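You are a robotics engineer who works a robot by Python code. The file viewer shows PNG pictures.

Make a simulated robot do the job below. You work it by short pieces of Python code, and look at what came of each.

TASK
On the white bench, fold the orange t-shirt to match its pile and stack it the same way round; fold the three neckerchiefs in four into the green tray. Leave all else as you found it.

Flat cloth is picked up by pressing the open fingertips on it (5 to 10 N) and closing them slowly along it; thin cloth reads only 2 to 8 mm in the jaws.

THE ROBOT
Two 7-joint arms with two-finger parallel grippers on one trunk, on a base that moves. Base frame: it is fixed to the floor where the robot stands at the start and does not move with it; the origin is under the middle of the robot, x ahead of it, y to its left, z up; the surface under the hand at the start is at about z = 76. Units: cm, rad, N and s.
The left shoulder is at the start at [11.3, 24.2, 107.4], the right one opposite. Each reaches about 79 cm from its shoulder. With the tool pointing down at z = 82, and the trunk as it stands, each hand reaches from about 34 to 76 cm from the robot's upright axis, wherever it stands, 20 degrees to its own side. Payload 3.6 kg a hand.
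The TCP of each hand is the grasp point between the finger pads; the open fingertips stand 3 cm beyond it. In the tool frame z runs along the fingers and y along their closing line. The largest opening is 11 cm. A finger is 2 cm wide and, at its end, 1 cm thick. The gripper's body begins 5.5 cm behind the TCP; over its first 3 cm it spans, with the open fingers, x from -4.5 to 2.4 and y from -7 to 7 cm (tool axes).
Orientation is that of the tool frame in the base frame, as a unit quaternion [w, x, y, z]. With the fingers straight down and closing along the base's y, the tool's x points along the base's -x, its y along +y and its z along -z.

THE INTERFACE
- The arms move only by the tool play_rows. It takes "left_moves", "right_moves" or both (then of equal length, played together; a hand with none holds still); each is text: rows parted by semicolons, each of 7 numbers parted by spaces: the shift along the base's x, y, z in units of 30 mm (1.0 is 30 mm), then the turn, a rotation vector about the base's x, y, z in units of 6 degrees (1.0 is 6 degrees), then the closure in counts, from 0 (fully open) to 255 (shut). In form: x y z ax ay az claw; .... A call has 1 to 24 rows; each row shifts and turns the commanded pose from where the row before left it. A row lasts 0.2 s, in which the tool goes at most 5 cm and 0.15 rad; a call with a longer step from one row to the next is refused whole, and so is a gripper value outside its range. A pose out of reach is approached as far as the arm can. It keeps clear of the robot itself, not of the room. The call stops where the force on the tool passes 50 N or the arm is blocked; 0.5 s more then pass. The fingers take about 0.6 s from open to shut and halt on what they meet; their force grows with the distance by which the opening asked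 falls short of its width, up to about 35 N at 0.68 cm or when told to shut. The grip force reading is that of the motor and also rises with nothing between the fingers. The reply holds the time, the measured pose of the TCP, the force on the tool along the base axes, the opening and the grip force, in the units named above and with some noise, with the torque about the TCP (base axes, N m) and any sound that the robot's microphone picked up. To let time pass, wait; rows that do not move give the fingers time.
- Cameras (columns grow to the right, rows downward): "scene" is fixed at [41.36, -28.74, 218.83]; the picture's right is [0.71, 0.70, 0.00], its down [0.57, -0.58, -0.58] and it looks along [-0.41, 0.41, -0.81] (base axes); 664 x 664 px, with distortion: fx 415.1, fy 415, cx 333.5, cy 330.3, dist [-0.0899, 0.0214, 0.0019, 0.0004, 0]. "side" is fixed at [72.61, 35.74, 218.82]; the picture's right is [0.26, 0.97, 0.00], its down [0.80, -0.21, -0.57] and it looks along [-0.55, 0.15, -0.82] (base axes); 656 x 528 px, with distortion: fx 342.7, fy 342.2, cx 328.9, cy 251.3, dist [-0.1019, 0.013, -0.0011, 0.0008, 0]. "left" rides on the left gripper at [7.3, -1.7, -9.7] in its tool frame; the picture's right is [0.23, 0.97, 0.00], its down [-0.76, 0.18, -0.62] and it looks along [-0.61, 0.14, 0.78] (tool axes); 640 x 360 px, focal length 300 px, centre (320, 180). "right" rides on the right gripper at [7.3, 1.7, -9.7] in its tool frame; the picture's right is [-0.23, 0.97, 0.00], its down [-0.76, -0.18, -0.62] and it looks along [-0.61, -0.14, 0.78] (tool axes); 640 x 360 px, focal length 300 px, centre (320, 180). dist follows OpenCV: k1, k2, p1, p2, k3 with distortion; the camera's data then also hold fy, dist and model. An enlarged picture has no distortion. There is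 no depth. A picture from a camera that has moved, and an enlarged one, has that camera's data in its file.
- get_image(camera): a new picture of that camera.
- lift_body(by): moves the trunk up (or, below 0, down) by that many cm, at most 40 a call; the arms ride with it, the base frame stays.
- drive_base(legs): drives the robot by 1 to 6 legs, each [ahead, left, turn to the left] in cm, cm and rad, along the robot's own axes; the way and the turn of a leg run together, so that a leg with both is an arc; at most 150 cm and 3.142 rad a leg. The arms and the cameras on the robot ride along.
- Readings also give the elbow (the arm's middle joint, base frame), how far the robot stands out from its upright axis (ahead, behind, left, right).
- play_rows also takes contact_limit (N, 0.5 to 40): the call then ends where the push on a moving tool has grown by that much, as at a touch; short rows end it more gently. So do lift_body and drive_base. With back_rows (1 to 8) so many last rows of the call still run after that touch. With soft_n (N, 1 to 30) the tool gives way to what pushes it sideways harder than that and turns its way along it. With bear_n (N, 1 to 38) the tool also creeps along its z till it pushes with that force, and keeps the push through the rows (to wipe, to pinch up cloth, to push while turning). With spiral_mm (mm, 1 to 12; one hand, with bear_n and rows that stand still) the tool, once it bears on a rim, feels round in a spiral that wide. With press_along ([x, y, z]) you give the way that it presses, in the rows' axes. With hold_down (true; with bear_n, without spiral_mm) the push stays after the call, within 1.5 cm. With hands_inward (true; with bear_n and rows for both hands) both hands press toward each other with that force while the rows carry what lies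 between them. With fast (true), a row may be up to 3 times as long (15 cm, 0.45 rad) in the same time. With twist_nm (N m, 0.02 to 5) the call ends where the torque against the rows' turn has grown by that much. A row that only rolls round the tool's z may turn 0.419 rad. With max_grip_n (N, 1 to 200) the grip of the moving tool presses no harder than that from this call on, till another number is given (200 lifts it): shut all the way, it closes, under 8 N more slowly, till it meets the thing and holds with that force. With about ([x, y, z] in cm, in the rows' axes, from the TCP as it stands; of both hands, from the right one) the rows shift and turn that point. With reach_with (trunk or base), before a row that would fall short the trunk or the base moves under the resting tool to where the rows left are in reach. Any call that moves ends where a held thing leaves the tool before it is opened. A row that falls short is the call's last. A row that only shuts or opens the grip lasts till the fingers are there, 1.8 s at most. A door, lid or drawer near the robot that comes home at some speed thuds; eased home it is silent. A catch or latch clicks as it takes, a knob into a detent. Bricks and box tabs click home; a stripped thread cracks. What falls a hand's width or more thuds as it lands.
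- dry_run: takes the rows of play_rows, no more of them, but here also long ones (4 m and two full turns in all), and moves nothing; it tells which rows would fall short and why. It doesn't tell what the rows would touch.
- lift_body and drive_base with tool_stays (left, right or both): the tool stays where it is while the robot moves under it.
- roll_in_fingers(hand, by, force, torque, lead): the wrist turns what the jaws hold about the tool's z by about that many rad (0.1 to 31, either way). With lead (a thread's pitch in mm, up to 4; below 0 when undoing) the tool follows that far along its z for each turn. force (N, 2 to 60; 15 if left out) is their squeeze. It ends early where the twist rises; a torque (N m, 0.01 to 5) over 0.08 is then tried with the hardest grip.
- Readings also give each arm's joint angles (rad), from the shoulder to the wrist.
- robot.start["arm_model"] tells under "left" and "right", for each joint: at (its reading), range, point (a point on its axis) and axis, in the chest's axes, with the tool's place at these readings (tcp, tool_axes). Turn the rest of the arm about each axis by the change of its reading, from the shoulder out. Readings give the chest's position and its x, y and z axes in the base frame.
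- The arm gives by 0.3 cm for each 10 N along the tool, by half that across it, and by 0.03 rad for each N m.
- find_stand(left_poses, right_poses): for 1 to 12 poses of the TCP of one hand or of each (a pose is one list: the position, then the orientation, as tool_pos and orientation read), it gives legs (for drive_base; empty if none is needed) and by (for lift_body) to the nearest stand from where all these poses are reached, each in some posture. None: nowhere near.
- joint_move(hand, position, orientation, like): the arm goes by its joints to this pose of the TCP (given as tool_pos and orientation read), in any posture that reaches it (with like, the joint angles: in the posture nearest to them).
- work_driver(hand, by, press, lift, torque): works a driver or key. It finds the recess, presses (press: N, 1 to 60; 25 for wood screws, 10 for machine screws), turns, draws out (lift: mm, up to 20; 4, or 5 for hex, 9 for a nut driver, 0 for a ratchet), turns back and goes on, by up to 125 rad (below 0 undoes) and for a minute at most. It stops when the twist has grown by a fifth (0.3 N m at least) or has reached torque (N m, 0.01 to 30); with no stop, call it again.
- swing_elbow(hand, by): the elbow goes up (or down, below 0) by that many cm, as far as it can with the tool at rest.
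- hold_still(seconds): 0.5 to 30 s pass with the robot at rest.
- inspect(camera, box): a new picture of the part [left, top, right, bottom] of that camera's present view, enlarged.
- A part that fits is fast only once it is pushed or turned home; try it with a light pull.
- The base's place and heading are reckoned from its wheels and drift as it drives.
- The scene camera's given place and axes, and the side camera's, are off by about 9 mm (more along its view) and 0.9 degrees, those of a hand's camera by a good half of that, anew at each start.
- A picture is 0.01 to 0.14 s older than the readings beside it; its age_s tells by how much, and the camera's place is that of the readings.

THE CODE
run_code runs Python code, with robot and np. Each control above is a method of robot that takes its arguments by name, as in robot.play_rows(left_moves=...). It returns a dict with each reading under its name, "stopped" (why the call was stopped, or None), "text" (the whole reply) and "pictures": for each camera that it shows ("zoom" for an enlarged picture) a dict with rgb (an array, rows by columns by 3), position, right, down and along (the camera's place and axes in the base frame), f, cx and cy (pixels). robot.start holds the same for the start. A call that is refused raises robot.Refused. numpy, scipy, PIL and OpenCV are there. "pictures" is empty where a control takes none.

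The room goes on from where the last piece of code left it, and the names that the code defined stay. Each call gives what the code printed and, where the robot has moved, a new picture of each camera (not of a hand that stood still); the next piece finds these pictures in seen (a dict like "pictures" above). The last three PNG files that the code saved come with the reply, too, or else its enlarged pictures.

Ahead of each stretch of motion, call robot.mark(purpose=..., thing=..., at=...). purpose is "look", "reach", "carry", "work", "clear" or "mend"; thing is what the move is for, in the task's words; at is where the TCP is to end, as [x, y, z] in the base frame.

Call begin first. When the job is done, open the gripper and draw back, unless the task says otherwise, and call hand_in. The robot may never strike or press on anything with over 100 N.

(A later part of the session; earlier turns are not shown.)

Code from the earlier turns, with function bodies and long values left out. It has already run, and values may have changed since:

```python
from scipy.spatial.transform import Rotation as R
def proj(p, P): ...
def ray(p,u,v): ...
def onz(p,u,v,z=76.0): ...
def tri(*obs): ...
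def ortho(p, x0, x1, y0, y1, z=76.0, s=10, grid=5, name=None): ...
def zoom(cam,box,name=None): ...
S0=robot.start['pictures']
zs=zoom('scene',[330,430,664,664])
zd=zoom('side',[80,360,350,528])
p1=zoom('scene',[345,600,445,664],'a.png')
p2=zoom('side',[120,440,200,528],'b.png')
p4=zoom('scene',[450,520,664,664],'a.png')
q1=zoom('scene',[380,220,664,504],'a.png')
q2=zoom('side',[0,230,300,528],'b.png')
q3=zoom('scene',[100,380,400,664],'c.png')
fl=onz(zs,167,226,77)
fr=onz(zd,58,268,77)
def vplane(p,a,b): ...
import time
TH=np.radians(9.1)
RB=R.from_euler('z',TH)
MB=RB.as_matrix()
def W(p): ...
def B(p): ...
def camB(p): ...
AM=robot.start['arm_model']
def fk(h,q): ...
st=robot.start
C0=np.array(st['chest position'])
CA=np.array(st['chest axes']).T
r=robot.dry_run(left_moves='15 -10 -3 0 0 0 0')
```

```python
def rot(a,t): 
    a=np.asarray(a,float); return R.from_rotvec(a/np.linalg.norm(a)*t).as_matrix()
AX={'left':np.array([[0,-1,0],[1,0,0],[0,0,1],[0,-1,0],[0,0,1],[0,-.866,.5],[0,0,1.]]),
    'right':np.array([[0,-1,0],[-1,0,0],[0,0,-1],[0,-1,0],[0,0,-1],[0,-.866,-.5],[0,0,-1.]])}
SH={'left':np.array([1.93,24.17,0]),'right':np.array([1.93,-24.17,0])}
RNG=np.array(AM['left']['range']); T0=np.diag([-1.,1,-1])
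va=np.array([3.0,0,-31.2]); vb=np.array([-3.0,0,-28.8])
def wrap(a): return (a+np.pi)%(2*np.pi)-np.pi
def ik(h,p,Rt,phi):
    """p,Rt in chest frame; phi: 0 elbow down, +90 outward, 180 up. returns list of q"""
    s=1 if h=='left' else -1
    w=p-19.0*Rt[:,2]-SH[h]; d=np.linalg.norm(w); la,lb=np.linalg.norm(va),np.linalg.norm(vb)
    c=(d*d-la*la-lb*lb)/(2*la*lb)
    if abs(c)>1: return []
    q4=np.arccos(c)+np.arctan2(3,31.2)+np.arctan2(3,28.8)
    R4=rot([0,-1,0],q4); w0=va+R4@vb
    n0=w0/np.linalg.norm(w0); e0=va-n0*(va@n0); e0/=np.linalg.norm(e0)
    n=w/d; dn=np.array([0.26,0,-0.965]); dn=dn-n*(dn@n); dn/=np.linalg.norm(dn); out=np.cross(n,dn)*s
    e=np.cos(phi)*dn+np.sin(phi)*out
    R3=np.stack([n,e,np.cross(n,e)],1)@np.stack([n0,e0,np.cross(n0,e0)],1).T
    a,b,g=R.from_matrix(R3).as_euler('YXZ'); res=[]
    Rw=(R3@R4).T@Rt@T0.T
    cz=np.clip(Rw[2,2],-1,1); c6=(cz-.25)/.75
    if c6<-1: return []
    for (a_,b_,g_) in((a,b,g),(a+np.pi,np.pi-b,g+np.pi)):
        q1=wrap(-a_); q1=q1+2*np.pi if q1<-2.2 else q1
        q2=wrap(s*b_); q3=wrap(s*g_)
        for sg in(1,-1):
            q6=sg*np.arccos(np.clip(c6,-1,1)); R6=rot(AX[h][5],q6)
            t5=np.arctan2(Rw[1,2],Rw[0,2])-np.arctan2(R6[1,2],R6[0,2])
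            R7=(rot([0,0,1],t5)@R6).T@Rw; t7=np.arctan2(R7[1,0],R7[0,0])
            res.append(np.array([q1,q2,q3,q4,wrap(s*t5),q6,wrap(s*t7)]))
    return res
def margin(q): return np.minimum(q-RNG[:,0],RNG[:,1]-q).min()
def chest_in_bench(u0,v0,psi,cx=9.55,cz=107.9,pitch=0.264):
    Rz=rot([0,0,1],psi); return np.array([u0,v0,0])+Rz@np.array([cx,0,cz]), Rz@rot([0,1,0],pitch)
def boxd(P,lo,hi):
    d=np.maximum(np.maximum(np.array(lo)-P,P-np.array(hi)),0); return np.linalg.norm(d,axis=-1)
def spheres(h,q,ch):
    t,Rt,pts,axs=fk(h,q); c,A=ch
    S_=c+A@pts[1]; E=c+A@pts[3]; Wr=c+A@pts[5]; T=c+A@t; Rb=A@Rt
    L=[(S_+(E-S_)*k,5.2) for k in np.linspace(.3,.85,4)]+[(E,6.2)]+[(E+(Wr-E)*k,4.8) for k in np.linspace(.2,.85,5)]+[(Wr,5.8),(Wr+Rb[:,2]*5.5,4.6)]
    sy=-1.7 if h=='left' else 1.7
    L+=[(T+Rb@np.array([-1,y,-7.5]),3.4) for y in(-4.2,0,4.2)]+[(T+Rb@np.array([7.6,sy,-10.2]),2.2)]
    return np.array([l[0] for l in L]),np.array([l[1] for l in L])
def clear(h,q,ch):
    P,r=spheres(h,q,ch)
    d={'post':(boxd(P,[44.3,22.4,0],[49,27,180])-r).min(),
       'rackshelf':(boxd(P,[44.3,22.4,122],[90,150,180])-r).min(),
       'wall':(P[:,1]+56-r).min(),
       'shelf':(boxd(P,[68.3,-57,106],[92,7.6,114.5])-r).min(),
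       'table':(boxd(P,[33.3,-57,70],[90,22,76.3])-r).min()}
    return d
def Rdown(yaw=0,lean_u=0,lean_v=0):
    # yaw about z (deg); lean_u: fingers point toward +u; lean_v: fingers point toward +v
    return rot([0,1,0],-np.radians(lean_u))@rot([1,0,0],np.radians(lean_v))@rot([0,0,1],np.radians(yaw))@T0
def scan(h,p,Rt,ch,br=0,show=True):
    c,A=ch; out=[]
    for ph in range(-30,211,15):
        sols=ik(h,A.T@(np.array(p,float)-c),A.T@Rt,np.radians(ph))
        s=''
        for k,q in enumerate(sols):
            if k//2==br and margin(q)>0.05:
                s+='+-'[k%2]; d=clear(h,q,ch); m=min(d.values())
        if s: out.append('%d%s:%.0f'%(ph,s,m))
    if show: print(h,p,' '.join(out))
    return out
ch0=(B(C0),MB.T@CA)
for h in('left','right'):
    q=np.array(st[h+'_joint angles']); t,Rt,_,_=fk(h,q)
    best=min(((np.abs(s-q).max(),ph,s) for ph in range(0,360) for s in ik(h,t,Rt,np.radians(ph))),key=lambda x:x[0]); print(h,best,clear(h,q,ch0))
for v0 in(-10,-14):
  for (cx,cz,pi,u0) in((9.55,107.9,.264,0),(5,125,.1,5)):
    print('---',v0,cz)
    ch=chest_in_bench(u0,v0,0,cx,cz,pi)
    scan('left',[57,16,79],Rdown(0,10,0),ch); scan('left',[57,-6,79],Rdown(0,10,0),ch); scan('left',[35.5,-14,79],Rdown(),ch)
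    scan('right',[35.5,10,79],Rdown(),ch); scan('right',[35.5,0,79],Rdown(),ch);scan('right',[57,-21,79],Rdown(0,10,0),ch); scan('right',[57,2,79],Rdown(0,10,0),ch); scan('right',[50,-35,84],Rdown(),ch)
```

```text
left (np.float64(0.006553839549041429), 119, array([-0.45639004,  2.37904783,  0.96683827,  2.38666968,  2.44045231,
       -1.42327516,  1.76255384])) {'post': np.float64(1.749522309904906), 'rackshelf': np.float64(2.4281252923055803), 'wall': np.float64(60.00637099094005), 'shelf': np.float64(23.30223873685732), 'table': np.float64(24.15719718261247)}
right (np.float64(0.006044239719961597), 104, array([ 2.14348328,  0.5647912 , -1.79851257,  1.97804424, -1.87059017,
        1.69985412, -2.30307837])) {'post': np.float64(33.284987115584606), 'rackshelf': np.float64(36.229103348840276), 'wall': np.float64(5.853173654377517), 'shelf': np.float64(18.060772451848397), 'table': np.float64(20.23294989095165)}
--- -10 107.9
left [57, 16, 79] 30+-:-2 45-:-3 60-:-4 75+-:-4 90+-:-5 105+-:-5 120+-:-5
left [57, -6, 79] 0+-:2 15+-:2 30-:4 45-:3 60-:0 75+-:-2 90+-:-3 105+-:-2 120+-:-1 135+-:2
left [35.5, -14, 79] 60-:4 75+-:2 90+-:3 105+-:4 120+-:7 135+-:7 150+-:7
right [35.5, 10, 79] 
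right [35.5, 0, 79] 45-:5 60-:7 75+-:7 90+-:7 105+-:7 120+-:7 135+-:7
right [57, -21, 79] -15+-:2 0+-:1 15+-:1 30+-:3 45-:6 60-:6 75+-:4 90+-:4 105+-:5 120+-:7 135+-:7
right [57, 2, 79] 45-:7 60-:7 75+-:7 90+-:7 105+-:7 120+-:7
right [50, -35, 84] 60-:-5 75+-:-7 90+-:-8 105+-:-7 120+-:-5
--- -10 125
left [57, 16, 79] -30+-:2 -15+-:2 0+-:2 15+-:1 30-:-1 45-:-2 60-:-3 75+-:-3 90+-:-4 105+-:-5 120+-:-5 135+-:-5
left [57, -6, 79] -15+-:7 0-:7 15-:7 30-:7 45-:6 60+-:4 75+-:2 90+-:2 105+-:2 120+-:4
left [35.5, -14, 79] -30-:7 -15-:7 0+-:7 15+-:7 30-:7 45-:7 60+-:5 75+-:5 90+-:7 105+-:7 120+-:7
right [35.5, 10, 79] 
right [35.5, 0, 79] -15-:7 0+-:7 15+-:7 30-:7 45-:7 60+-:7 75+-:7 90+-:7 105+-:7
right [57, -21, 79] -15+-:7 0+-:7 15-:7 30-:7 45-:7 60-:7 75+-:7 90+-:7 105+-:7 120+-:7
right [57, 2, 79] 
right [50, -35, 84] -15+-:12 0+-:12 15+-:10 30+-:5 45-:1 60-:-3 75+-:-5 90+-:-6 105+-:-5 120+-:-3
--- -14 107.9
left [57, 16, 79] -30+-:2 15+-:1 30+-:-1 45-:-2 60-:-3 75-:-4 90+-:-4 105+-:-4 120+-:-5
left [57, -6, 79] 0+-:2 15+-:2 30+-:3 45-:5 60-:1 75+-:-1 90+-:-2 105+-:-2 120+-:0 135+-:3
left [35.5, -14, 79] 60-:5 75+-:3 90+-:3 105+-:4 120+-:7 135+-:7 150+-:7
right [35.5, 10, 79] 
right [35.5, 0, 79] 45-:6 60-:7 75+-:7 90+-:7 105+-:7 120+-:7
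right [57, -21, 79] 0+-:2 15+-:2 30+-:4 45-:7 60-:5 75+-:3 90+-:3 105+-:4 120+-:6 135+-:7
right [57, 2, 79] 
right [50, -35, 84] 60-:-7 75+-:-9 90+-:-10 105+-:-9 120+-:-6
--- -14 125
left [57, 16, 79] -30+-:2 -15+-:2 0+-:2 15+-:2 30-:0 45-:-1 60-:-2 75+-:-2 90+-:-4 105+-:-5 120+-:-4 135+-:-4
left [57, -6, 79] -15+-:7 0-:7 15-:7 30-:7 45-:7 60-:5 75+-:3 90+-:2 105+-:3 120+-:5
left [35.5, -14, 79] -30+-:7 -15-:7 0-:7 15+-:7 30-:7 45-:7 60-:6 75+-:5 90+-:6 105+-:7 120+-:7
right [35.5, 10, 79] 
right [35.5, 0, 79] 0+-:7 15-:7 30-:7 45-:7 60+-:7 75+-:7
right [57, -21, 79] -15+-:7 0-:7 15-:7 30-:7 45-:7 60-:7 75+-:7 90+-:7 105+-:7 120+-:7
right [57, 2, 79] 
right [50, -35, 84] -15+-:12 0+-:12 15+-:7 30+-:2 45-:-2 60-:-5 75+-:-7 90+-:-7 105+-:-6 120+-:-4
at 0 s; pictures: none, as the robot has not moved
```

```python
np.set_printoptions(precision=2,suppress=True,linewidth=170)
ch=chest_in_bench(5,-8,0,5,125,.1); c,A=ch
for h,p,Rt in(('left',[57,16,79],Rdown(0,10,0)),('left',[57,-6,79],Rdown(0,10,0)),('left',[36,-14,79],Rdown()),('left',[45,5,90],Rdown()),('right',[36,9,79],Rdown()),('right',[57,-21,79],Rdown(0,10,0)),('right',[50,-35,84],Rdown()),('right',[45,-20,90],Rdown())):
    for ph in(0,25,50):
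        s=ik(h,A.T@(np.array(p,float)-c),A.T@Rt,np.radians(ph))
        if s: print(h,p,ph,s[0],s[1][4:],min(clear(h,s[0],ch).values()).round(1))
q0=[0,0,1,0]
def quat(Rm):
    x,y,z,w=R.from_matrix(Rm).as_quat(); return [float(w),float(x),float(y),float(z)]
print(robot.find_stand(right_poses=[list(W([80,-15,114]))+quat(MB@Rdown(0,20))]))
print(robot.find_stand(right_poses=[list(W([60,-15,140]))+quat(MB@Rdown(0,0))]))
```

```text
left [57, 16, 79] 0 [ 0.43 -0.   -0.    1.4   2.54  1.88  2.54] [ 0.6  -1.88  0.61] 1.6
left [57, 16, 79] 25 [ 0.48  0.26 -0.36  1.4   2.89  1.82  2.86] [ 0.89 -1.82  0.86] -0.7
left [57, 16, 79] 50 [ 0.63  0.49 -0.76  1.4  -3.03  1.65 -3.08] [ 1.1  -1.65  1.05] -2.5
left [57, -6, 79] 0 [ 0.6  -0.2  -0.51  1.08  2.59  1.76  3.14] [ 0.54 -1.76  1.09] 6.9
left [57, -6, 79] 25 [ 0.74 -0.03 -0.87  1.08  2.95  1.71 -2.89] [ 0.86 -1.71  1.3 ] 6.9
left [57, -6, 79] 50 [ 0.93  0.07 -1.26  1.08 -2.94  1.56 -2.62] [ 1.12 -1.56  1.44] 4.8
left [36, -14, 79] 0 [ 0.33 -0.11 -1.    1.56  2.5   2.21 -2.9 ] [ 0.92 -2.21  1.8 ] 6.9
left [36, -14, 79] 25 [ 0.6   0.01 -1.31  1.56  2.94  2.06 -2.51] [ 1.18 -2.06  2.02] 6.9
left [36, -14, 79] 50 [ 0.89  0.04 -1.64  1.56 -2.91  1.79 -2.12] [ 1.35 -1.79  2.13] 6.7
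left [45, 5, 90] 25 [ 0.49  0.29 -0.64  1.97  2.33  2.9   2.63] [ 1.85 -2.9   2.14] 7.4
left [45, 5, 90] 50 [ 0.77  0.52 -1.02  1.97 -3.13  2.31 -2.87] [ 1.71 -2.31  1.97] 3.6
right [36, 9, 79] 0 [ 0.48 -0.42 -1.08  1.07  2.65  1.96 -2.65] [ 0.79 -1.96  1.77] 6.9
right [36, 9, 79] 25 [ 0.69 -0.35 -1.38  1.07  3.07  1.86 -2.38] [ 1.11 -1.86  1.94] 6.9
right [36, 9, 79] 50 [ 0.92 -0.34 -1.69  1.07 -2.77  1.66 -2.12] [ 1.37 -1.66  2.02] 6.9
right [57, -21, 79] 0 [ 0.47 -0.06 -0.29  1.32  2.55  1.86  2.85] [ 0.59 -1.86  0.88] 6.9
right [57, -21, 79] 25 [ 0.59  0.17 -0.65  1.32  2.9   1.8  -3.14] [ 0.88 -1.8   1.13] 6.9
right [57, -21, 79] 50 [ 0.79  0.34 -1.05  1.32 -3.01  1.63 -2.81] [ 1.11 -1.63  1.31] 6.9
right [50, -35, 84] 0 [0.34 0.01 0.08 1.71 2.11 2.54 2.04] [ 1.   -2.54  0.93] 11.9
right [50, -35, 84] 25 [ 0.36  0.32 -0.22  1.71  2.61  2.41  2.49] [ 1.3  -2.41  1.19] 8.4
right [50, -35, 84] 50 [ 0.5   0.61 -0.59  1.71 -3.14  2.11  2.98] [ 1.45 -2.11  1.28] 1.0
right [45, -20, 90] 25 [ 0.51  0.27 -0.67  1.95  2.36  2.87  2.68] [ 1.83 -2.87  2.15] 10.9
right [45, -20, 90] 50 [ 0.79  0.5  -1.04  1.95 -3.12  2.3  -2.83] [ 1.7  -2.3   1.99] 4.8
{'stopped': None, 'text': 'legs: [[15.0, 0.0, 0.0], [0.0, 0.0, 0.524]]\nby: 0.0', 'legs': [[15.0, 0.0, 0.0], [0.0, 0.0, 0.524]], 'by': 0.0, 'pictures': {}}
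{'stopped': None, 'text': 'legs: [[15.0, 7.5, 0.0]]\nby: 40.0', 'legs': [[15.0, 7.5, 0.0]], 'by': 40.0, 'pictures': {}}
at 0 s; pictures: scene, side
```

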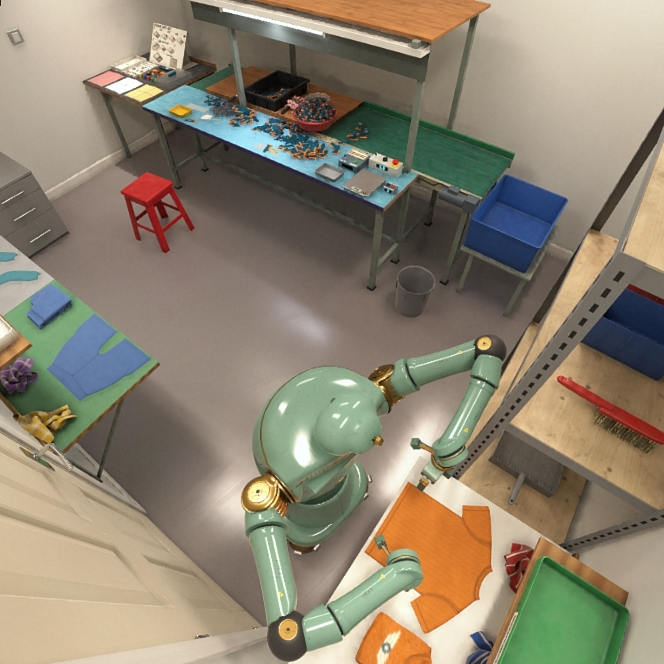

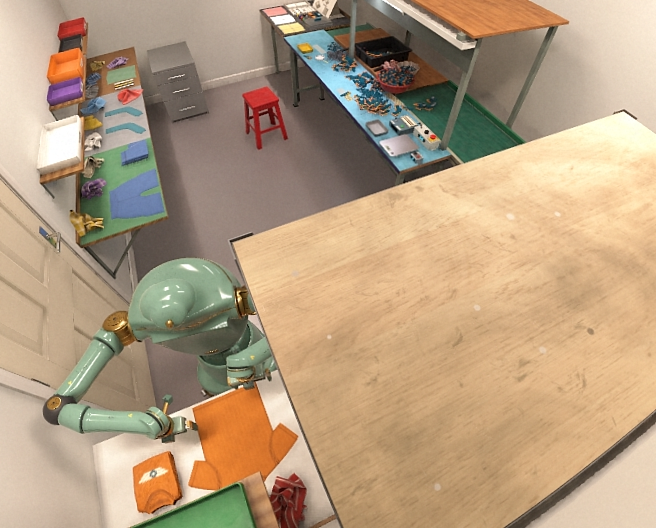

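```python
STATE={}
def upd(r,show=True):
    for k,v in r.items():
        if k not in('pictures','text'): STATE[k]=v
    if show: rep(r)
    return r
def chest():
    return B(STATE['chest position']), MB.T@np.array(STATE['chest axes']).T
def pose(h):
    w,x,y,z=STATE[h+'_orientation']; return B(STATE[h+'_tool_pos']), MB.T@R.from_quat([x,y,z,w]).as_matrix()
def rep(r=None):
    if r is not None and r.get('stopped'): print('STOPPED:',r['stopped'])
    if r is not None:
        for k in r:
            if k not in KNOWN: print('  ',k,':',r[k])
    for h in('left','right'):
        p,Rt=pose(h); q=np.array(STATE[h+'_joint angles']); d=clear(h,q,chest()); k=min(d,key=d.get)
        print(h[0],'tcp',p,'z',Rt[:,2],'y',Rt[:,1],'open',STATE[h+'_opening'],'grip',STATE[h+'_grip_force'],'F',B(STATE[h+'_contact_force']),'\n    q',q,'elb',B(STATE[h+'_elbow']).round(0),k,round(d[k],1))
KNOWN=set(robot.start.keys())
upd(robot.start,False)
robot.mark(purpose='reach',thing='orange t-shirt',at=[46.8,-11.1,109.4])
r=upd(robot.lift_body(by=17)); print(r['text'])
```

```text
l tcp [ 39.48  11.72 113.23] z [-0.01 -0.   -1.  ] y [ 0.15  0.99 -0.  ] open 11.0 grip 0.0 F [ 0.1  -0.02 -0.1 ] 
    q [-0.54  2.56  0.73  2.17  2.5  -1.23  1.44] elb [ 29.  36. 145.] post 3.7
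r tcp [ 44.52 -18.3  109.25] z [ 0.01 -0.   -1.  ] y [ 0.15  0.99 -0.  ] open 11.0 grip 0.1 F [0.31 0.05 0.3 ] 
    q [ 2.    0.48 -1.89  1.73 -1.8   1.64 -2.46] elb [ 27. -41. 133.] wall 8.9
t: 2.6
left_tool_pos: [37.13, 17.82, 113.23]
left_orientation: [-0.005, -0.004, 1.0, -0.001]
left_contact_force: [0.1, 0.0, -0.1]
left_ft_torque: [0.02, 0.01, -0.01]
left_opening: 11.0
left_grip_force: 0.0
left_joint angles: [-0.541, 2.56, 0.733, 2.169, 2.499, -1.234, 1.443]
left_elbow: [23.39, 39.7, 145.31]
right_tool_pos: [46.85, -11.03, 109.25]
right_orientation: [0.003, -0.004, 1.0, -0.001]
right_contact_force: [0.3, 0.1, 0.3]
right_ft_torque: [-0.02, 0.04, -0.01]
right_opening: 11.0
right_grip_force: 0.1
right_joint angles: [1.997, 0.48, -1.89, 1.731, -1.801, 1.639, -2.464]
right_elbow: [33.2, -36.1, 133.33]
trunk travel left (down, up): [-36.2, 40.1]
robot x, y, heading: [-0.11, -0.1, -0.005]
stands out: [53.0, 27.0, 47.0, 43.0]
chest position: [3.57, 0.01, 124.95]
chest axes: [[0.9952, 0.0, -0.0976], [0.0, 1.0, -0.0001], [0.0976, 0.0001, 0.9952]]
at 3 s; pictures: scene, right, left, side
```

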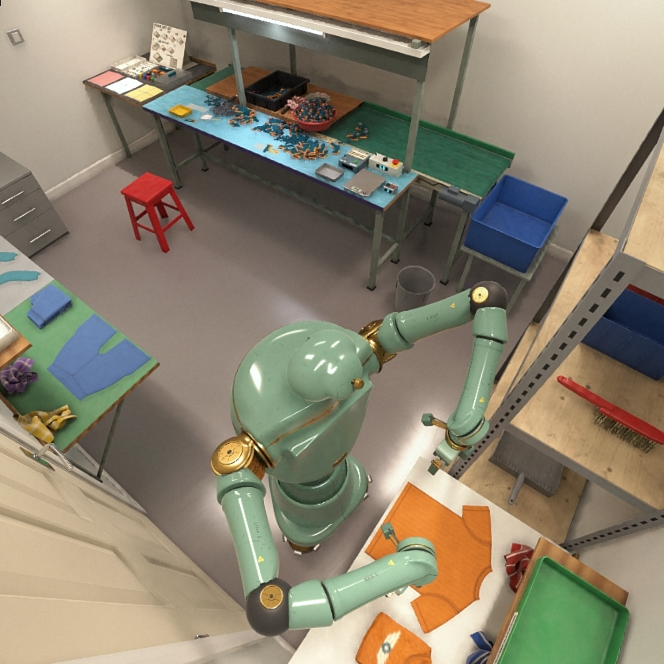

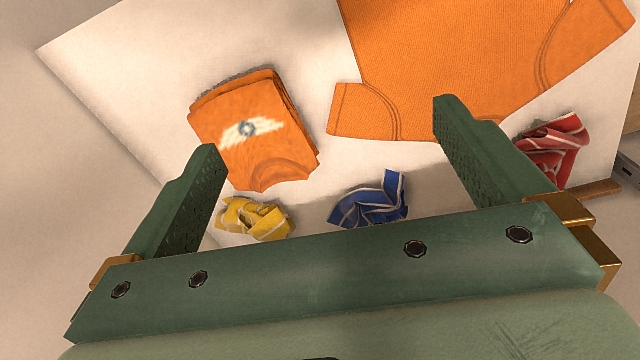

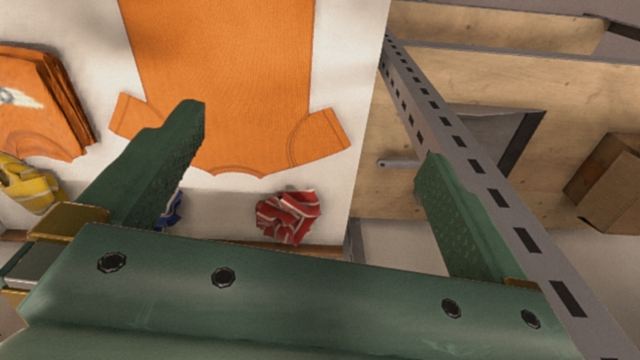

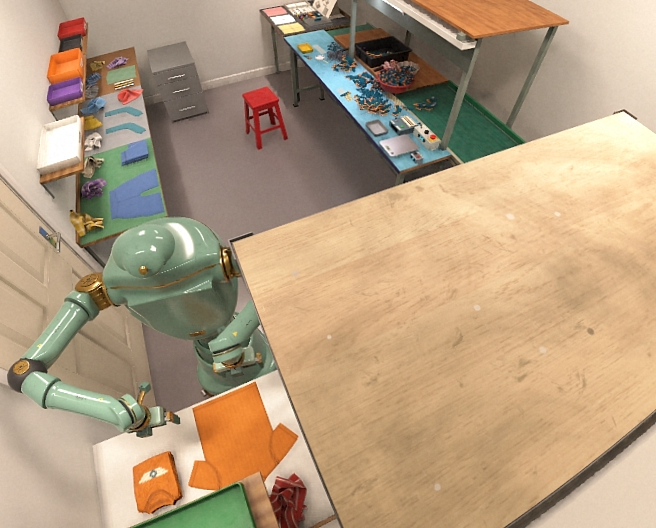

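```python
S1={k:v for k,v in seen.items()}
def swivel(h,q):
    t,Rt,pts,_=fk(h,q); s=1 if h=='left' else -1
    n=pts[5]-pts[1]; n/=np.linalg.norm(n); dn=np.array([0.26,0,-0.965]); dn=dn-n*(dn@n); dn/=np.linalg.norm(dn); out=np.cross(n,dn)*s
    e=pts[3]-pts[1]; return np.degrees(np.arctan2(e@out,e@dn))
for h in('left','right'): print(h,swivel(h,np.array(STATE[h+'_joint angles'])))
zr1=zoom('right',[150,40,430,260],'a.png')
zl1=zoom('left',[0,20,360,260])
ortho(camB(S1['right']),28,92,-60,26,z=76.3,s=11,name='b.png');ortho(camB(S1['left']),28,92,-60,26,z=76.3,s=11,name='c.png')
def jpath(h,q0,q1,ch,n=21):
    c,A=ch; p0=c+A@fk(h,q0)[0]; p1=c+A@fk(h,q1)[0]; dev=0; zmin=1e9; cl={}
    for k in np.linspace(0,1,n):
        q=q0+(q1-q0)*k; p=c+A@fk(h,q)[0]; t=np.clip((p-p0)@(p1-p0)/max((p1-p0)@(p1-p0),1e-6),0,1)
        dev=max(dev,np.linalg.norm(p-p0-t*(p1-p0))); zmin=min(zmin,p[2])
        for kk,v in clear(h,q,ch).items(): cl[kk]=min(cl.get(kk,1e9),v)
    return round(dev,1),round(zmin,1),{k:round(float(v),1) for k,v in cl.items()}
for name,ch in(('now',chest()),('after',chest_in_bench(0,-7,0,3.67,124.95,.098))):
  c,A=ch
  for h,p,Rt in(('left',[42,8,95],Rdown(0,25,0)),('left',[35,15,95],Rdown(0,25,0)),('right',[45,-18,95],Rdown(0,25,0)),('right',[38,-12,92],Rdown(0,15,0))):
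    for ph in(20,45):
        s=ik(h,A.T@(np.array(p,float)-c),A.T@Rt,np.radians(ph))
        if s: print(name,h,p,ph,s[1],jpath(h,np.array(STATE[h+'_joint angles']),s[1],ch))
```

```text
left 129.970828501692
right 105.59526225655723
now left [42, 8, 95] 20 [ 0.37  0.28 -0.62  2.24  1.19 -2.64  1.94] (np.float64(28.0), np.float64(90.7), {'post': -3.1, 'rackshelf': -2.9, 'wall': 56.5, 'shelf': 24.0, 'table': 18.1})
now left [42, 8, 95] 45 [ 0.67  0.55 -0.96  2.24  1.34 -2.42  2.18] (np.float64(27.3), np.float64(92.2), {'post': -3.3, 'rackshelf': -2.8, 'wall': 56.5, 'shelf': 24.0, 'table': 19.9})
now left [35, 15, 95] 20 [ 0.06  0.4  -0.45  2.56  1.17 -2.65  1.85] (np.float64(21.2), np.float64(92.4), {'post': -1.9, 'rackshelf': -1.9, 'wall': 60.0, 'shelf': 24.8, 'table': 19.8})
now left [35, 15, 95] 45 [ 0.33  0.73 -0.77  2.56  1.27 -2.46  2.16] (np.float64(21.9), np.float64(93.4), {'post': -1.7, 'rackshelf': -1.7, 'wall': 60.0, 'shelf': 24.7, 'table': 20.8})
now right [45, -18, 95] 20 [ 0.53  0.2  -0.59  1.97  1.06 -2.29  1.35] (np.float64(29.2), np.float64(95.1), {'post': 18.9, 'rackshelf': 18.9, 'wall': 8.9, 'shelf': 14.5, 'table': 21.3})
now right [45, -18, 95] 45 [ 0.78  0.45 -0.93  1.97  1.21 -2.07  1.57] (np.float64(24.6), np.float64(95.1), {'post': 21.9, 'rackshelf': 21.9, 'wall': 8.9, 'shelf': 13.9, 'table': 22.6})
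now right [38, -12, 92] 20 [ 0.51  0.18 -0.8   2.03  1.31 -2.56  1.79] (np.float64(28.3), np.float64(92.1), {'post': 18.0, 'rackshelf': 18.0, 'wall': 8.9, 'shelf': 16.9, 'table': 19.9})
now right [38, -12, 92] 45 [ 0.81  0.38 -1.14  2.03  1.41 -2.25  1.92] (np.float64(24.6), np.float64(92.1), {'post': 20.4, 'rackshelf': 20.4, 'wall': 8.9, 'shelf': 16.0, 'table': 19.9})
after left [42, 8, 95] 20 [ 0.37  0.28 -0.54  2.21  1.13 -2.48  1.61] (np.float64(27.3), np.float64(91.3), {'post': 0.7, 'rackshelf': 1.1, 'wall': 56.5, 'shelf': 25.5, 'table': 19.1})
after left [42, 8, 95] 45 [ 0.64  0.57 -0.87  2.21  1.26 -2.26  1.85] (np.float64(26.7), np.float64(92.6), {'post': 0.6, 'rackshelf': 0.8, 'wall': 56.5, 'shelf': 25.5, 'table': 20.4})
after left [35, 15, 95] 20 [ 0.05  0.34 -0.26  2.49  1.15 -2.49  1.43] (np.float64(19.6), np.float64(93.3), {'post': 2.0, 'rackshelf': 2.0, 'wall': 59.2, 'shelf': 26.9, 'table': 21.0})
after left [35, 15, 95] 45 [ 0.23  0.71 -0.53  2.49  1.22 -2.26  1.7 ] (np.float64(19.9), np.float64(94.1), {'post': 2.1, 'rackshelf': 2.1, 'wall': 59.2, 'shelf': 26.8, 'table': 21.7})
after right [45, -18, 95] 20 [ 0.5   0.21 -0.64  2.05  1.08 -2.43  1.63] (np.float64(29.0), np.float64(95.1), {'post': 19.4, 'rackshelf': 19.4, 'wall': 6.7, 'shelf': 14.6, 'table': 18.7})
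after right [45, -18, 95] 45 [ 0.77  0.46 -0.98  2.05  1.25 -2.22  1.87] (np.float64(24.5), np.float64(95.1), {'post': 22.2, 'rackshelf': 22.2, 'wall': 6.7, 'shelf': 13.9, 'table': 21.8})
after right [38, -12, 92] 20 [ 0.51  0.17 -0.87  2.04  1.38 -2.67  2.09] (np.float64(28.2), np.float64(92.1), {'post': 18.4, 'rackshelf': 18.5, 'wall': 6.7, 'shelf': 16.7, 'table': 18.5})
after right [38, -12, 92] 45 [ 0.83  0.35 -1.2   2.04  1.46 -2.34  2.21] (np.float64(24.9), np.float64(92.1), {'post': 20.4, 'rackshelf': 20.4, 'wall': 6.7, 'shelf': 15.5, 'table': 19.9})
at 3 s; pictures: a.png, b.png, c.png
```

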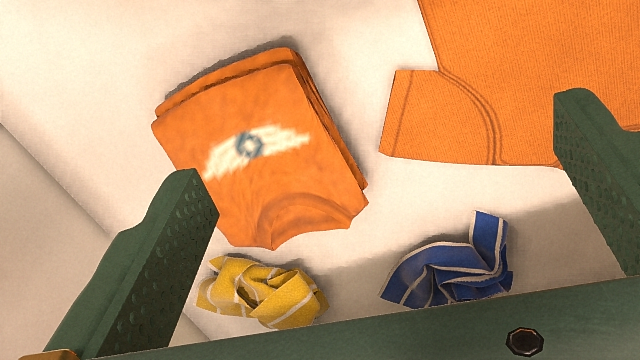

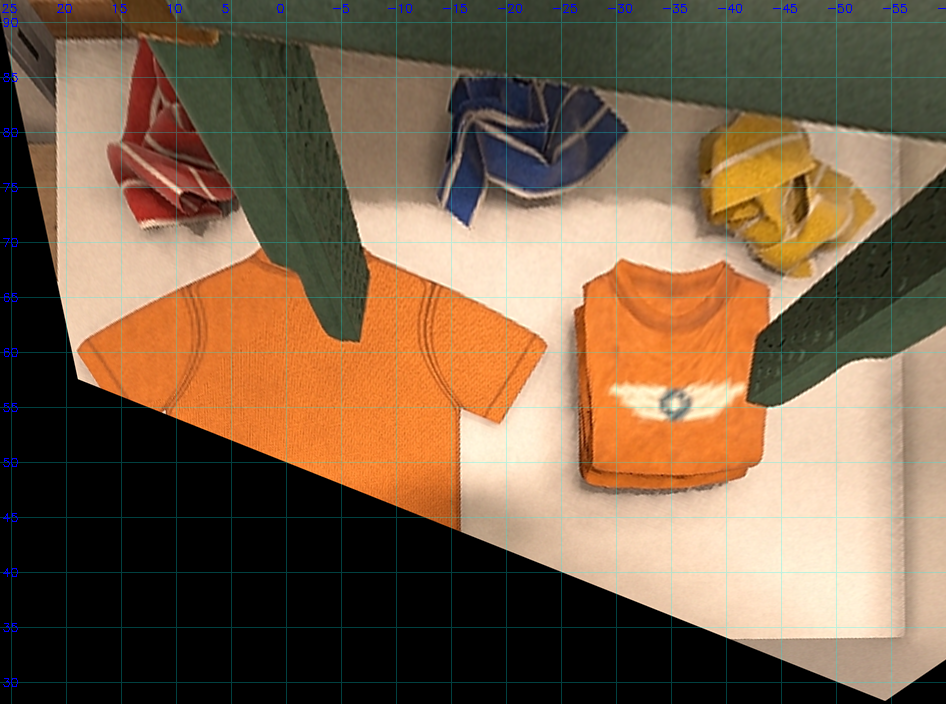

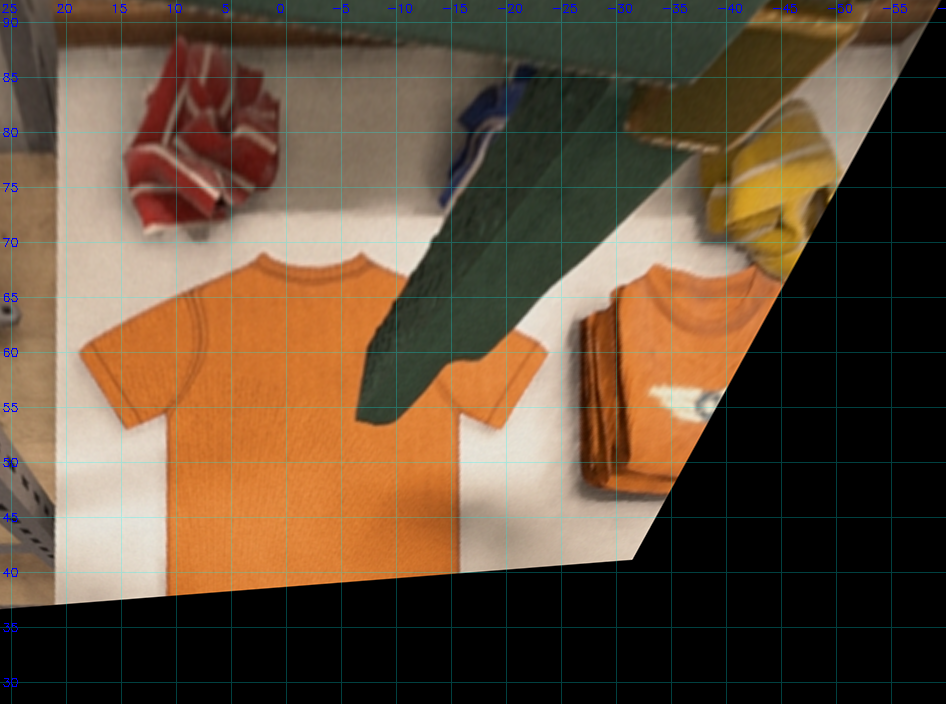

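```python
def jac(h,q):
    t,Rt,pts,axs=fk(h,q); J=np.zeros((6,7)); J[:3]=np.cross(axs,t-pts).T; J[3:]=axs.T; return t,Rt,J
def track(h,q,p,Rt,ch,w=None,n=6):
    c,A=ch; pc=A.T@(p-c); Rc=A.T@Rt; q=q.copy(); w=np.ones(7) if w is None else w
    for _ in range(n):
        t,Rn,J=jac(h,q); e=np.r_[pc-t,R.from_matrix(Rc@Rn.T).as_rotvec()*30]; J=J.copy(); J[3:]*=30
        Jw=J*w; q+=w*(Jw.T@np.linalg.solve(Jw@Jw.T+0.3*np.eye(6),e))
    return q
for h in('left','right'):
    q=np.array(st[h+'_joint angles']); t,Rt,_,_=fk(h,q); p0=C0+CA@t; Rw=CA@Rt
    for k in np.linspace(0,1,21)[1:]:
        ch=(C0+(np.array(STATE['chest position'])-C0)*k,rot([0,1,0],.264+(.098-.264)*k)); q=track(h,q,p0+[0,0,17*k],Rw,ch)
    print(h,q,STATE[h+'_joint angles'],swivel(h,q))
zr1b=camB(zr1); p1b=camB(p1); p2b=camB(p2)
for n,a,b in(('logo',(249,146),(308,195)),('neckL',(350,227),(405,361)),('neckR',(273,250),(268,428)),('nearL',(292,66),(400,68)),('nearR',(151,124),(199,172)),('shoulderL',(364,200),(431,312)),('shoulderR',(233,246),(206,412))):
    print(n,tri((zr1b,*a),(p2b,*b)))
print(tri((zr1b,249,146),(p1b,270,446)),tri((zr1b,350,227),(p1b,577,560)))
ortho(zr1b,40,72,-50,-20,z=81,s=25,grid=2,name='a.png');ortho(p2b,40,72,-50,-20,z=81,s=25,grid=2,name='b.png')
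```

```text
left [-0.68  2.45  0.92  2.17  2.44 -1.42  1.6 ] [-0.541, 2.56, 0.733, 2.169, 2.499, -1.234, 1.443] 119.29965391716158
right [ 1.98  0.48 -1.86  1.73 -1.82  1.67 -2.48] [1.997, 0.48, -1.89, 1.731, -1.801, 1.639, -2.464] 104.25211207508599
logo (array([ 53.14, -33.22,  81.69]), [0.3, 0.3])
neckL (array([ 65.28, -28.83,  80.76]), [0.19, 0.19])
neckR (array([ 65.16, -37.64,  80.71]), [0.29, 0.29])
nearL (array([ 48.05, -26.07,  82.43]), [0.07, 0.07])
nearR (array([ 48.47, -40.49,  80.77]), [0.41, 0.41])
shoulderL (array([ 63.21, -26.72,  80.18]), [0.46, 0.46])
shoulderR (array([ 62.71, -40.94,  81.34]), [0.4, 0.4])
(array([ 52.46, -32.67,  82.52]), [0.35, 0.35]) (array([ 64.37, -28.5 ,  81.7 ]), [0.25, 0.25])
at 3 s; pictures: a.png, b.png
```

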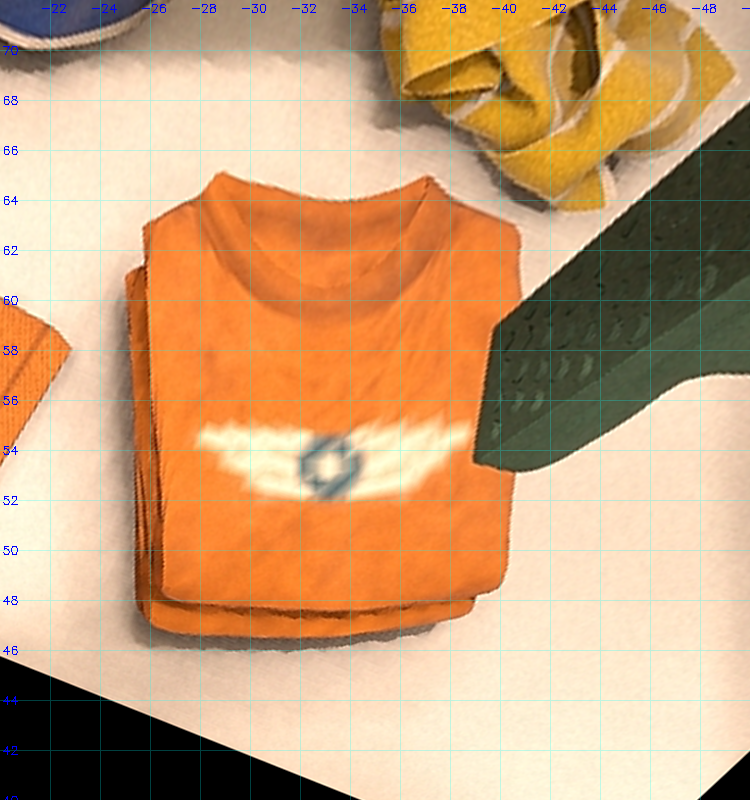

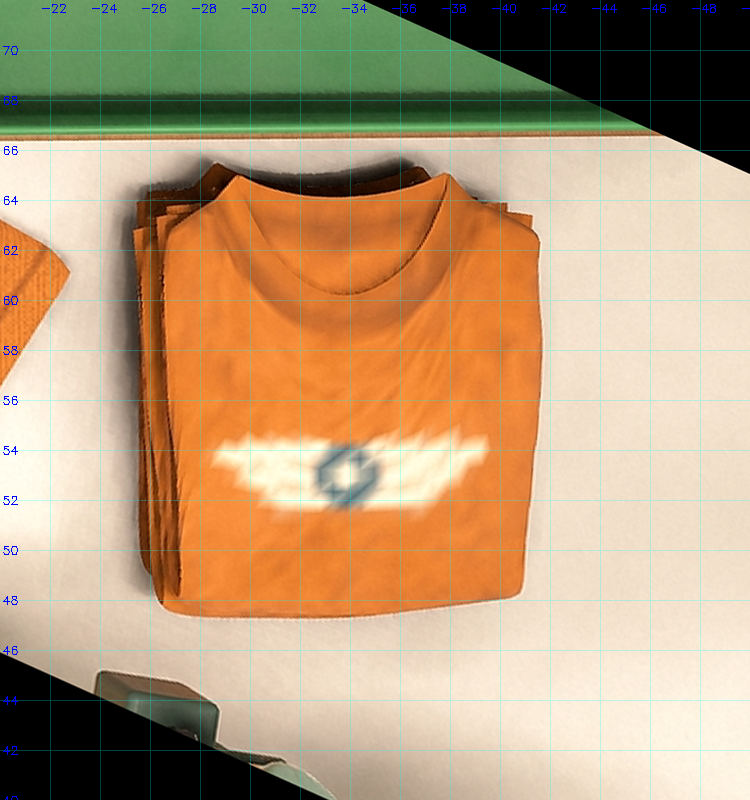

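```python
def base_pose():
    x,y,h=STATE['robot x, y, heading']; p=B([x,y,0]); return p[0],p[1],h-TH
def leg_to(u,v,psi=0):
    u0,v0,h0=base_pose(); dth=psi-h0; d=rot([0,0,1],-(h0+dth/2))@np.array([u-u0,v-v0,0]); k=1/np.sinc(dth/2/np.pi)
    return [float(d[0]*k),float(d[1]*k),float(dth)]
leg=leg_to(0,-7); print(leg)
robot.mark(purpose='reach',thing='orange t-shirt',at=list(W([47,-18,109.3])))
r=upd(robot.drive_base(legs=[leg])); print(base_pose(),STATE['stands out'])
```

```text
[0.6908771822933102, -6.892982671512024, 0.163824961931484]
l tcp [ 37.17  11.06 113.32] z [-0.01 -0.   -1.  ] y [-0.01  1.   -0.  ] open 11.0 grip 0.0 F [-0.05 -0.3   0.2 ] 
    q [-0.54  2.56  0.73  2.17  2.5  -1.24  1.44] elb [ 23.  33. 145.] post 6.0
r tcp [ 47.01 -17.79 109.36] z [ 0. -0. -1.] y [-0.01  1.   -0.  ] open 11.0 grip 0.0 F [ 0.39 -0.06  0.5 ] 
    q [ 2.    0.48 -1.89  1.73 -1.8   1.64 -2.47] elb [ 33. -43. 133.] wall 6.9
(np.float64(-0.026849987469736856), np.float64(-6.93301370820604), np.float64(0.0031750380685160173)) [53.0, 28.0, 47.0, 43.0]
at 4 s; pictures: scene, right, left, side
```

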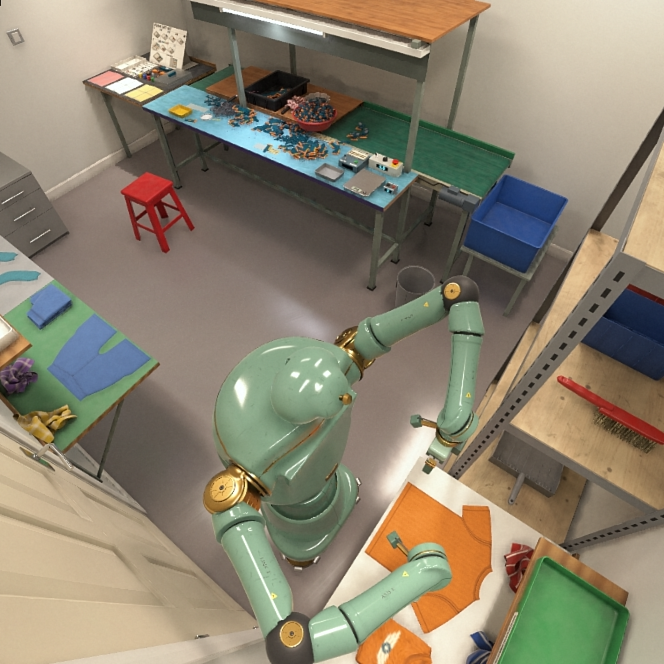

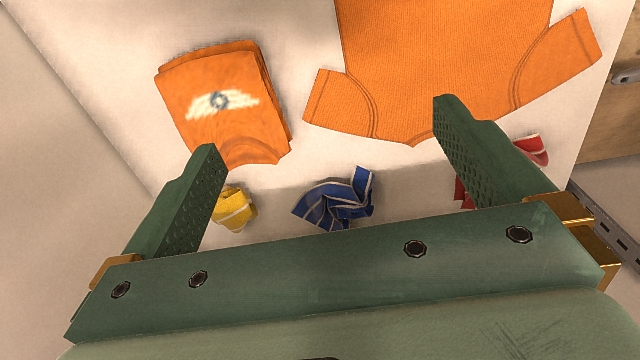

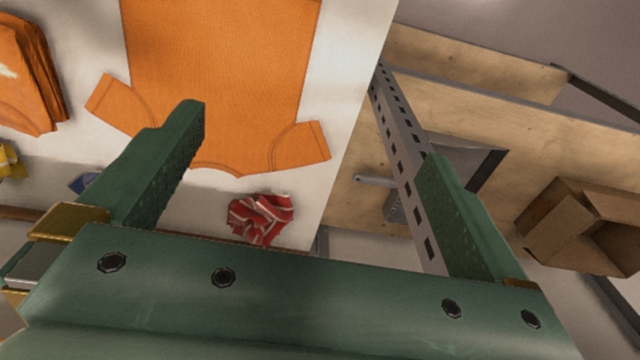

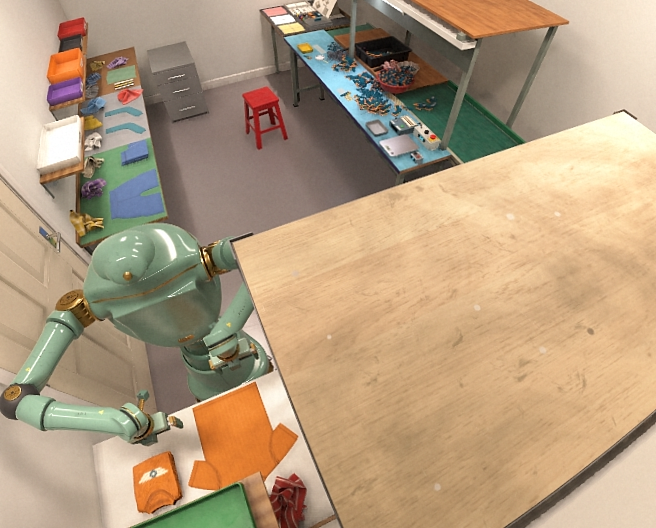

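```python
S2=dict(seen)
ortho(camB(S2['right']),28,92,-60,26,z=76.3,s=11,name='b.png');ortho(camB(S2['left']),28,92,-60,26,z=76.3,s=11,name='c.png')
rng=np.random.default_rng(0); ch=chest(); c,A=ch
def armdist(ql,qr,ch):
    P1,r1=spheres('left',ql,ch); P2,r2=spheres('right',qr,ch)
    return (np.linalg.norm(P1[:,None]-P2[None],axis=-1)-r1[:,None]-r2[None]).min()
res={}
for h,box in(('right',[(33,50),(-30,-8),(88,105)]),('left',[(30,48),(-2,16),(88,108)])):
    L=[]
    for i in range(500):
        p=np.array([rng.uniform(*b) for b in box]); yaw=rng.uniform(-30,30); lu=rng.uniform(5,55); lv=rng.uniform(-20,20); ph=rng.uniform(10,60)
        Rt=Rdown(yaw,lu,lv); s=ik(h,A.T@(p-c),A.T@Rt,np.radians(ph))
        if not s or margin(s[1])<0.1: continue
        d,zm,cl=jpath(h,np.array(STATE[h+'_joint angles']),s[1],ch,n=11)
        L.append((d,min(cl.values()),p,yaw,lu,lv,ph,s[1],zm))
    L.sort(key=lambda x:x[0]-min(x[1],6)*1.5); res[h]=L
    for l in L[:10]: print(h,l[0],l[1],l[2],np.round(l[3:7]),l[7],l[8])
```

```text
right 19.0 6.8 [ 37.5  -11.72  90.94] [ 5. 53.  9. 59.] [ 0.97  0.49 -1.8   2.2   0.44 -1.94  2.29] 91.1
right 20.8 6.3 [ 43.98 -16.55  89.25] [-15.  34.  -4.  60.] [ 0.93  0.5  -1.43  2.    0.94 -1.96  2.34] 89.4
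right 20.0 5.0 [ 41.84 -20.61  88.69] [-18.  52. -13.  53.] [ 0.75  0.55 -1.5   2.06  0.52 -2.16  2.6 ] 88.8
right 21.5 6.7 [ 34.05 -18.    91.78] [ 12.  46. -10.  53.] [ 0.91  0.49 -1.73  2.31  1.08 -2.67  2.62] 91.9
right 21.6 6.8 [ 34.4  -17.09  88.07] [14. 23. -9. 58.] [ 0.94  0.49 -1.58  2.16  1.29 -2.32  2.24] 88.2
right 21.6 6.9 [ 42.32 -17.18  89.76] [  0.  42. -14.  56.] [ 0.91  0.43 -1.54  2.01  0.93 -2.32  2.4 ] 89.9
right 21.8 6.9 [ 39.27 -11.36  88.03] [23. 22.  5. 57.] [ 0.93  0.44 -1.45  2.    1.1  -1.87  1.66] 88.1
right 20.8 5.3 [ 44.63 -15.85  88.24] [19. 36.  4. 52.] [ 0.74  0.53 -1.25  2.    0.72 -1.71  1.47] 88.3
right 21.9 6.0 [ 47.31 -18.89  89.45] [-3. 20.  1. 53.] [ 0.82  0.5  -1.07  1.85  1.19 -1.91  1.73] 89.5
right 22.0 6.9 [ 42.39 -18.92  95.34] [ -2.  51. -19.  58.] [ 0.98  0.44 -1.55  2.13  1.17 -2.73  2.77] 95.4
left 19.3 2.4 [ 32.84  -0.7  107.8 ] [-30.   6. -16.  45.] [ 1.01  0.41 -0.87  2.37  2.28 -2.59  2.11] 103.5
left 17.4 1.1 [ 43.49  15.48 102.63] [ 23.  40. -15.  60.] [ 0.42  0.92 -0.45  2.4   1.17 -1.59  1.71] 102.0
left 17.2 0.7 [35.18 15.86 88.3 ] [-10.  44.  -7.  14.] [-0.38  0.18 -0.06  2.37  0.51 -1.3   0.3 ] 88.1
left 17.9 0.7 [ 44.83  13.02 100.69] [ 28.  55. -20.  35.] [ 0.09  0.52 -0.2   2.36  0.85 -1.37  1.28] 99.2
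left 20.2 1.8 [40.14 14.15 95.5 ] [ -9.  20. -18.  35.] [ 0.23  0.53 -0.21  2.25  1.49 -2.12  1.13] 95.3
left 21.1 2.0 [31.74  9.55 89.1 ] [ -7.  21. -20.  14.] [-0.18  0.25 -0.19  2.4   1.06 -1.97  0.88] 88.2
left 20.1 1.2 [40.35 13.79 92.71] [ -4.  31. -15.  45.] [ 0.13  0.66 -0.36  2.29  1.04 -1.64  1.06] 92.6
left 21.8 2.3 [31.93 10.44 93.9 ] [19.  7. -9. 46.] [ 0.4   0.7  -0.66  2.4   1.65 -2.32  2.24] 93.3
left 21.6 2.1 [ 39.06   5.46 103.59] [-18.  12. -15.  43.] [ 0.79  0.53 -0.68  2.27  1.98 -2.48  1.81] 100.7
left 20.8 1.5 [ 37.13   6.07 102.09] [ 19.  11. -17.  58.] [ 0.9   0.74 -0.9   2.34  1.79 -2.04  2.27] 100.9
at 4 s; pictures: b.png, c.png
```

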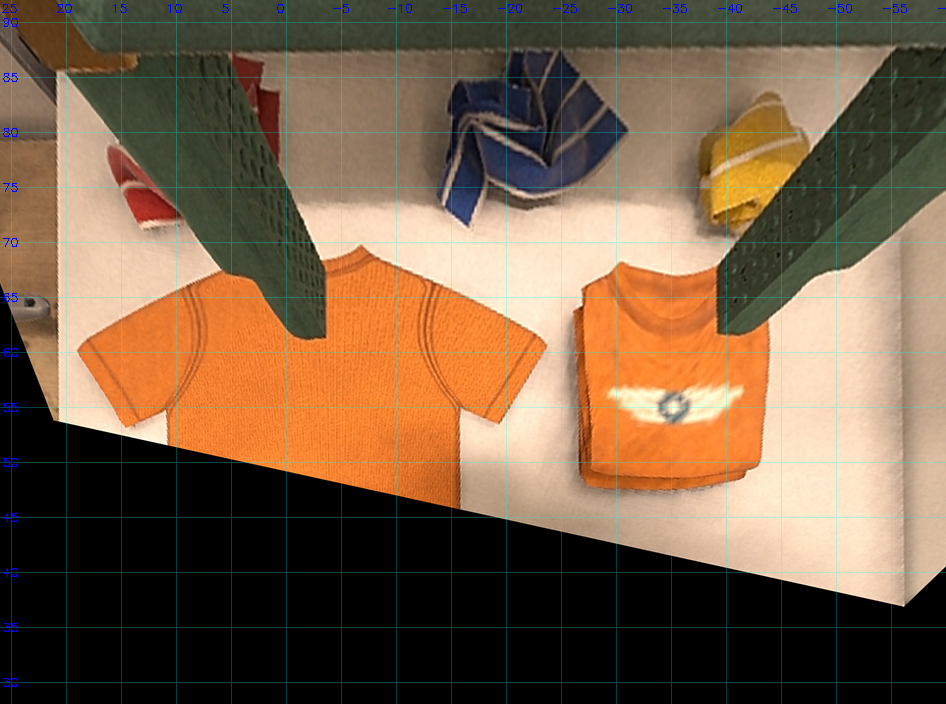

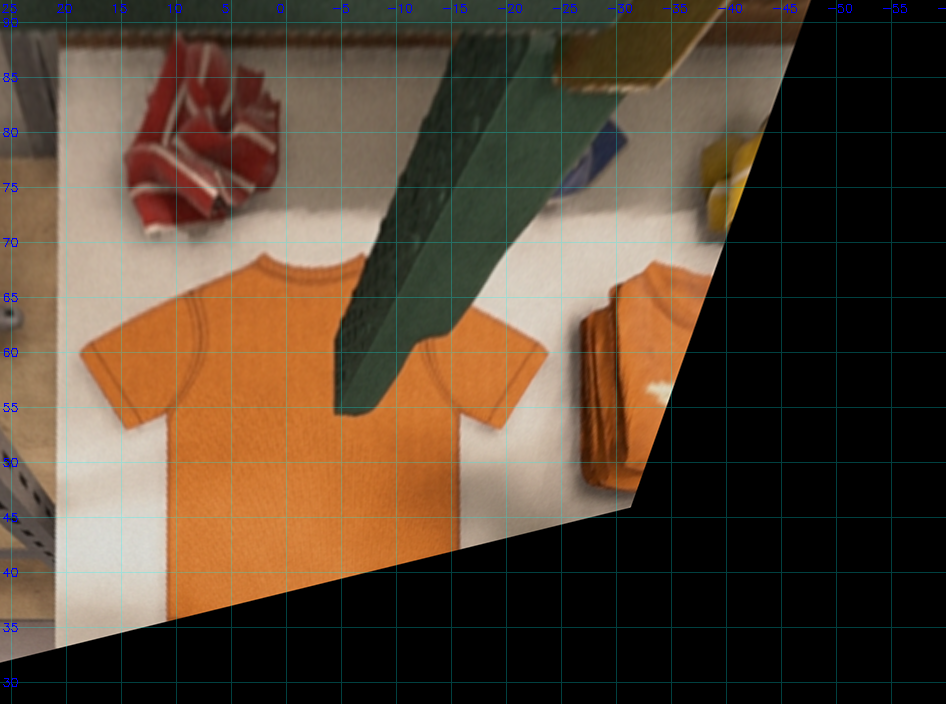

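```python
from scipy.optimize import minimize
def rot(a,t):
    a=np.asarray(a,float); a=a/np.sqrt(a@a); K=np.array([[0,-a[2],a[1]],[a[2],0,-a[0]],[-a[1],a[0],0]]); return np.eye(3)+np.sin(t)*K+(1-np.cos(t))*K@K
_P={h:np.array(AM[h]['point']) for h in AM}; _A={h:np.array(AM[h]['axis'])/np.linalg.norm(AM[h]['axis'],axis=1)[:,None] for h in AM}
def fk(h,q):
    m=AM[h]; Rm=np.eye(3); t=np.zeros(3); pts=np.zeros((7,3)); axs=np.zeros((7,3))
    for i in range(7):
        p=_P[h][i]; a=_A[h][i]; pts[i]=Rm@p+t; axs[i]=Rm@a; Ri=rot(a,q[i]-m['at'][i]); t=t+Rm@(p-Ri@p); Rm=Rm@Ri
    return Rm@np.array(m['tcp'])+t, Rm@np.array(m['tool_axes']).T, pts, axs
def opt(h,q0,qi,goal,Rg,iters=900):
    def cost(q):
        if margin(q)<0.12: return 1e3
        d,zm,cl=jpath(h,q0,q,ch,n=9); t,Rt,_,_=fk(h,q); p=c+A@t
        sw=swivel(h,q)
        return 3*max(0,d-17.5)+3*max(0,6-min(cl.values()))+0.15*np.linalg.norm(p-goal)+2.0*R.from_matrix((A@Rt).T@Rg).magnitude()+0.08*max(0,abs(sw-20)-15)+5*max(0,q[5]+0.9)+2*max(0,90-p[2])
    best=qi.copy(); cb=cost(best); t0=time.time()
    for i in range(iters):
        q=best+rng.normal(size=7)*rng.choice([.04,.12,.3]); cq=cost(q)
        if cq<cb: best,cb=q,cq
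    t,Rt,_,_=fk(h,best); print(h,round(cb,1),best,c+A@t,(A@Rt)[:,2],(A@Rt)[:,0],round(swivel(h,best)),jpath(h,q0,best,ch)); return best
t0=time.time()
qR=opt('right',np.array(STATE['right_joint angles']),res['right'][0][7],np.array([38,-8,90]),Rdown(0,15,0))
qL=opt('left',np.array(STATE['left_joint angles']),res['left'][0][7],np.array([45,12,92]),Rdown(0,20,0))
qL2=opt('left',np.array(STATE['left_joint angles']),res['left'][5][7],np.array([45,12,92]),Rdown(0,20,0))
print(time.time()-t0)
```

```text
right 2.0 [ 0.61  0.44 -1.51  2.1   0.01 -1.57  1.75] [37.15 -6.76 90.25] [ 0.81  0.31 -0.5 ] [-0.46 -0.18 -0.87] 36 (np.float64(17.7), np.float64(90.2), {'post': 22.5, 'rackshelf': 24.7, 'wall': 6.9, 'shelf': 17.1, 'table': 12.2})
left 13.7 [ 0.93  1.13 -0.22  2.38  2.63 -2.29  1.85] [ 33.74  19.86 118.53] [ 0.23 -0.34 -0.91] [-0.97  0.04 -0.26] 59 (np.float64(7.7), np.float64(113.4), {'post': 3.5, 'rackshelf': 3.5, 'wall': 59.5, 'shelf': 27.3, 'table': 41.2})
left 13.2 [ 0.14  0.39  0.17  2.39  1.86 -2.36  1.12] [ 37.17  16.75 101.05] [ 0.36 -0.48 -0.8 ] [-0.88  0.12 -0.47] 26 (np.float64(15.5), np.float64(100.8), {'post': 2.3, 'rackshelf': 2.3, 'wall': 59.5, 'shelf': 27.2, 'table': 25.8})
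7.539524078369141
at 4 s; pictures: none, as the robot has not moved
```

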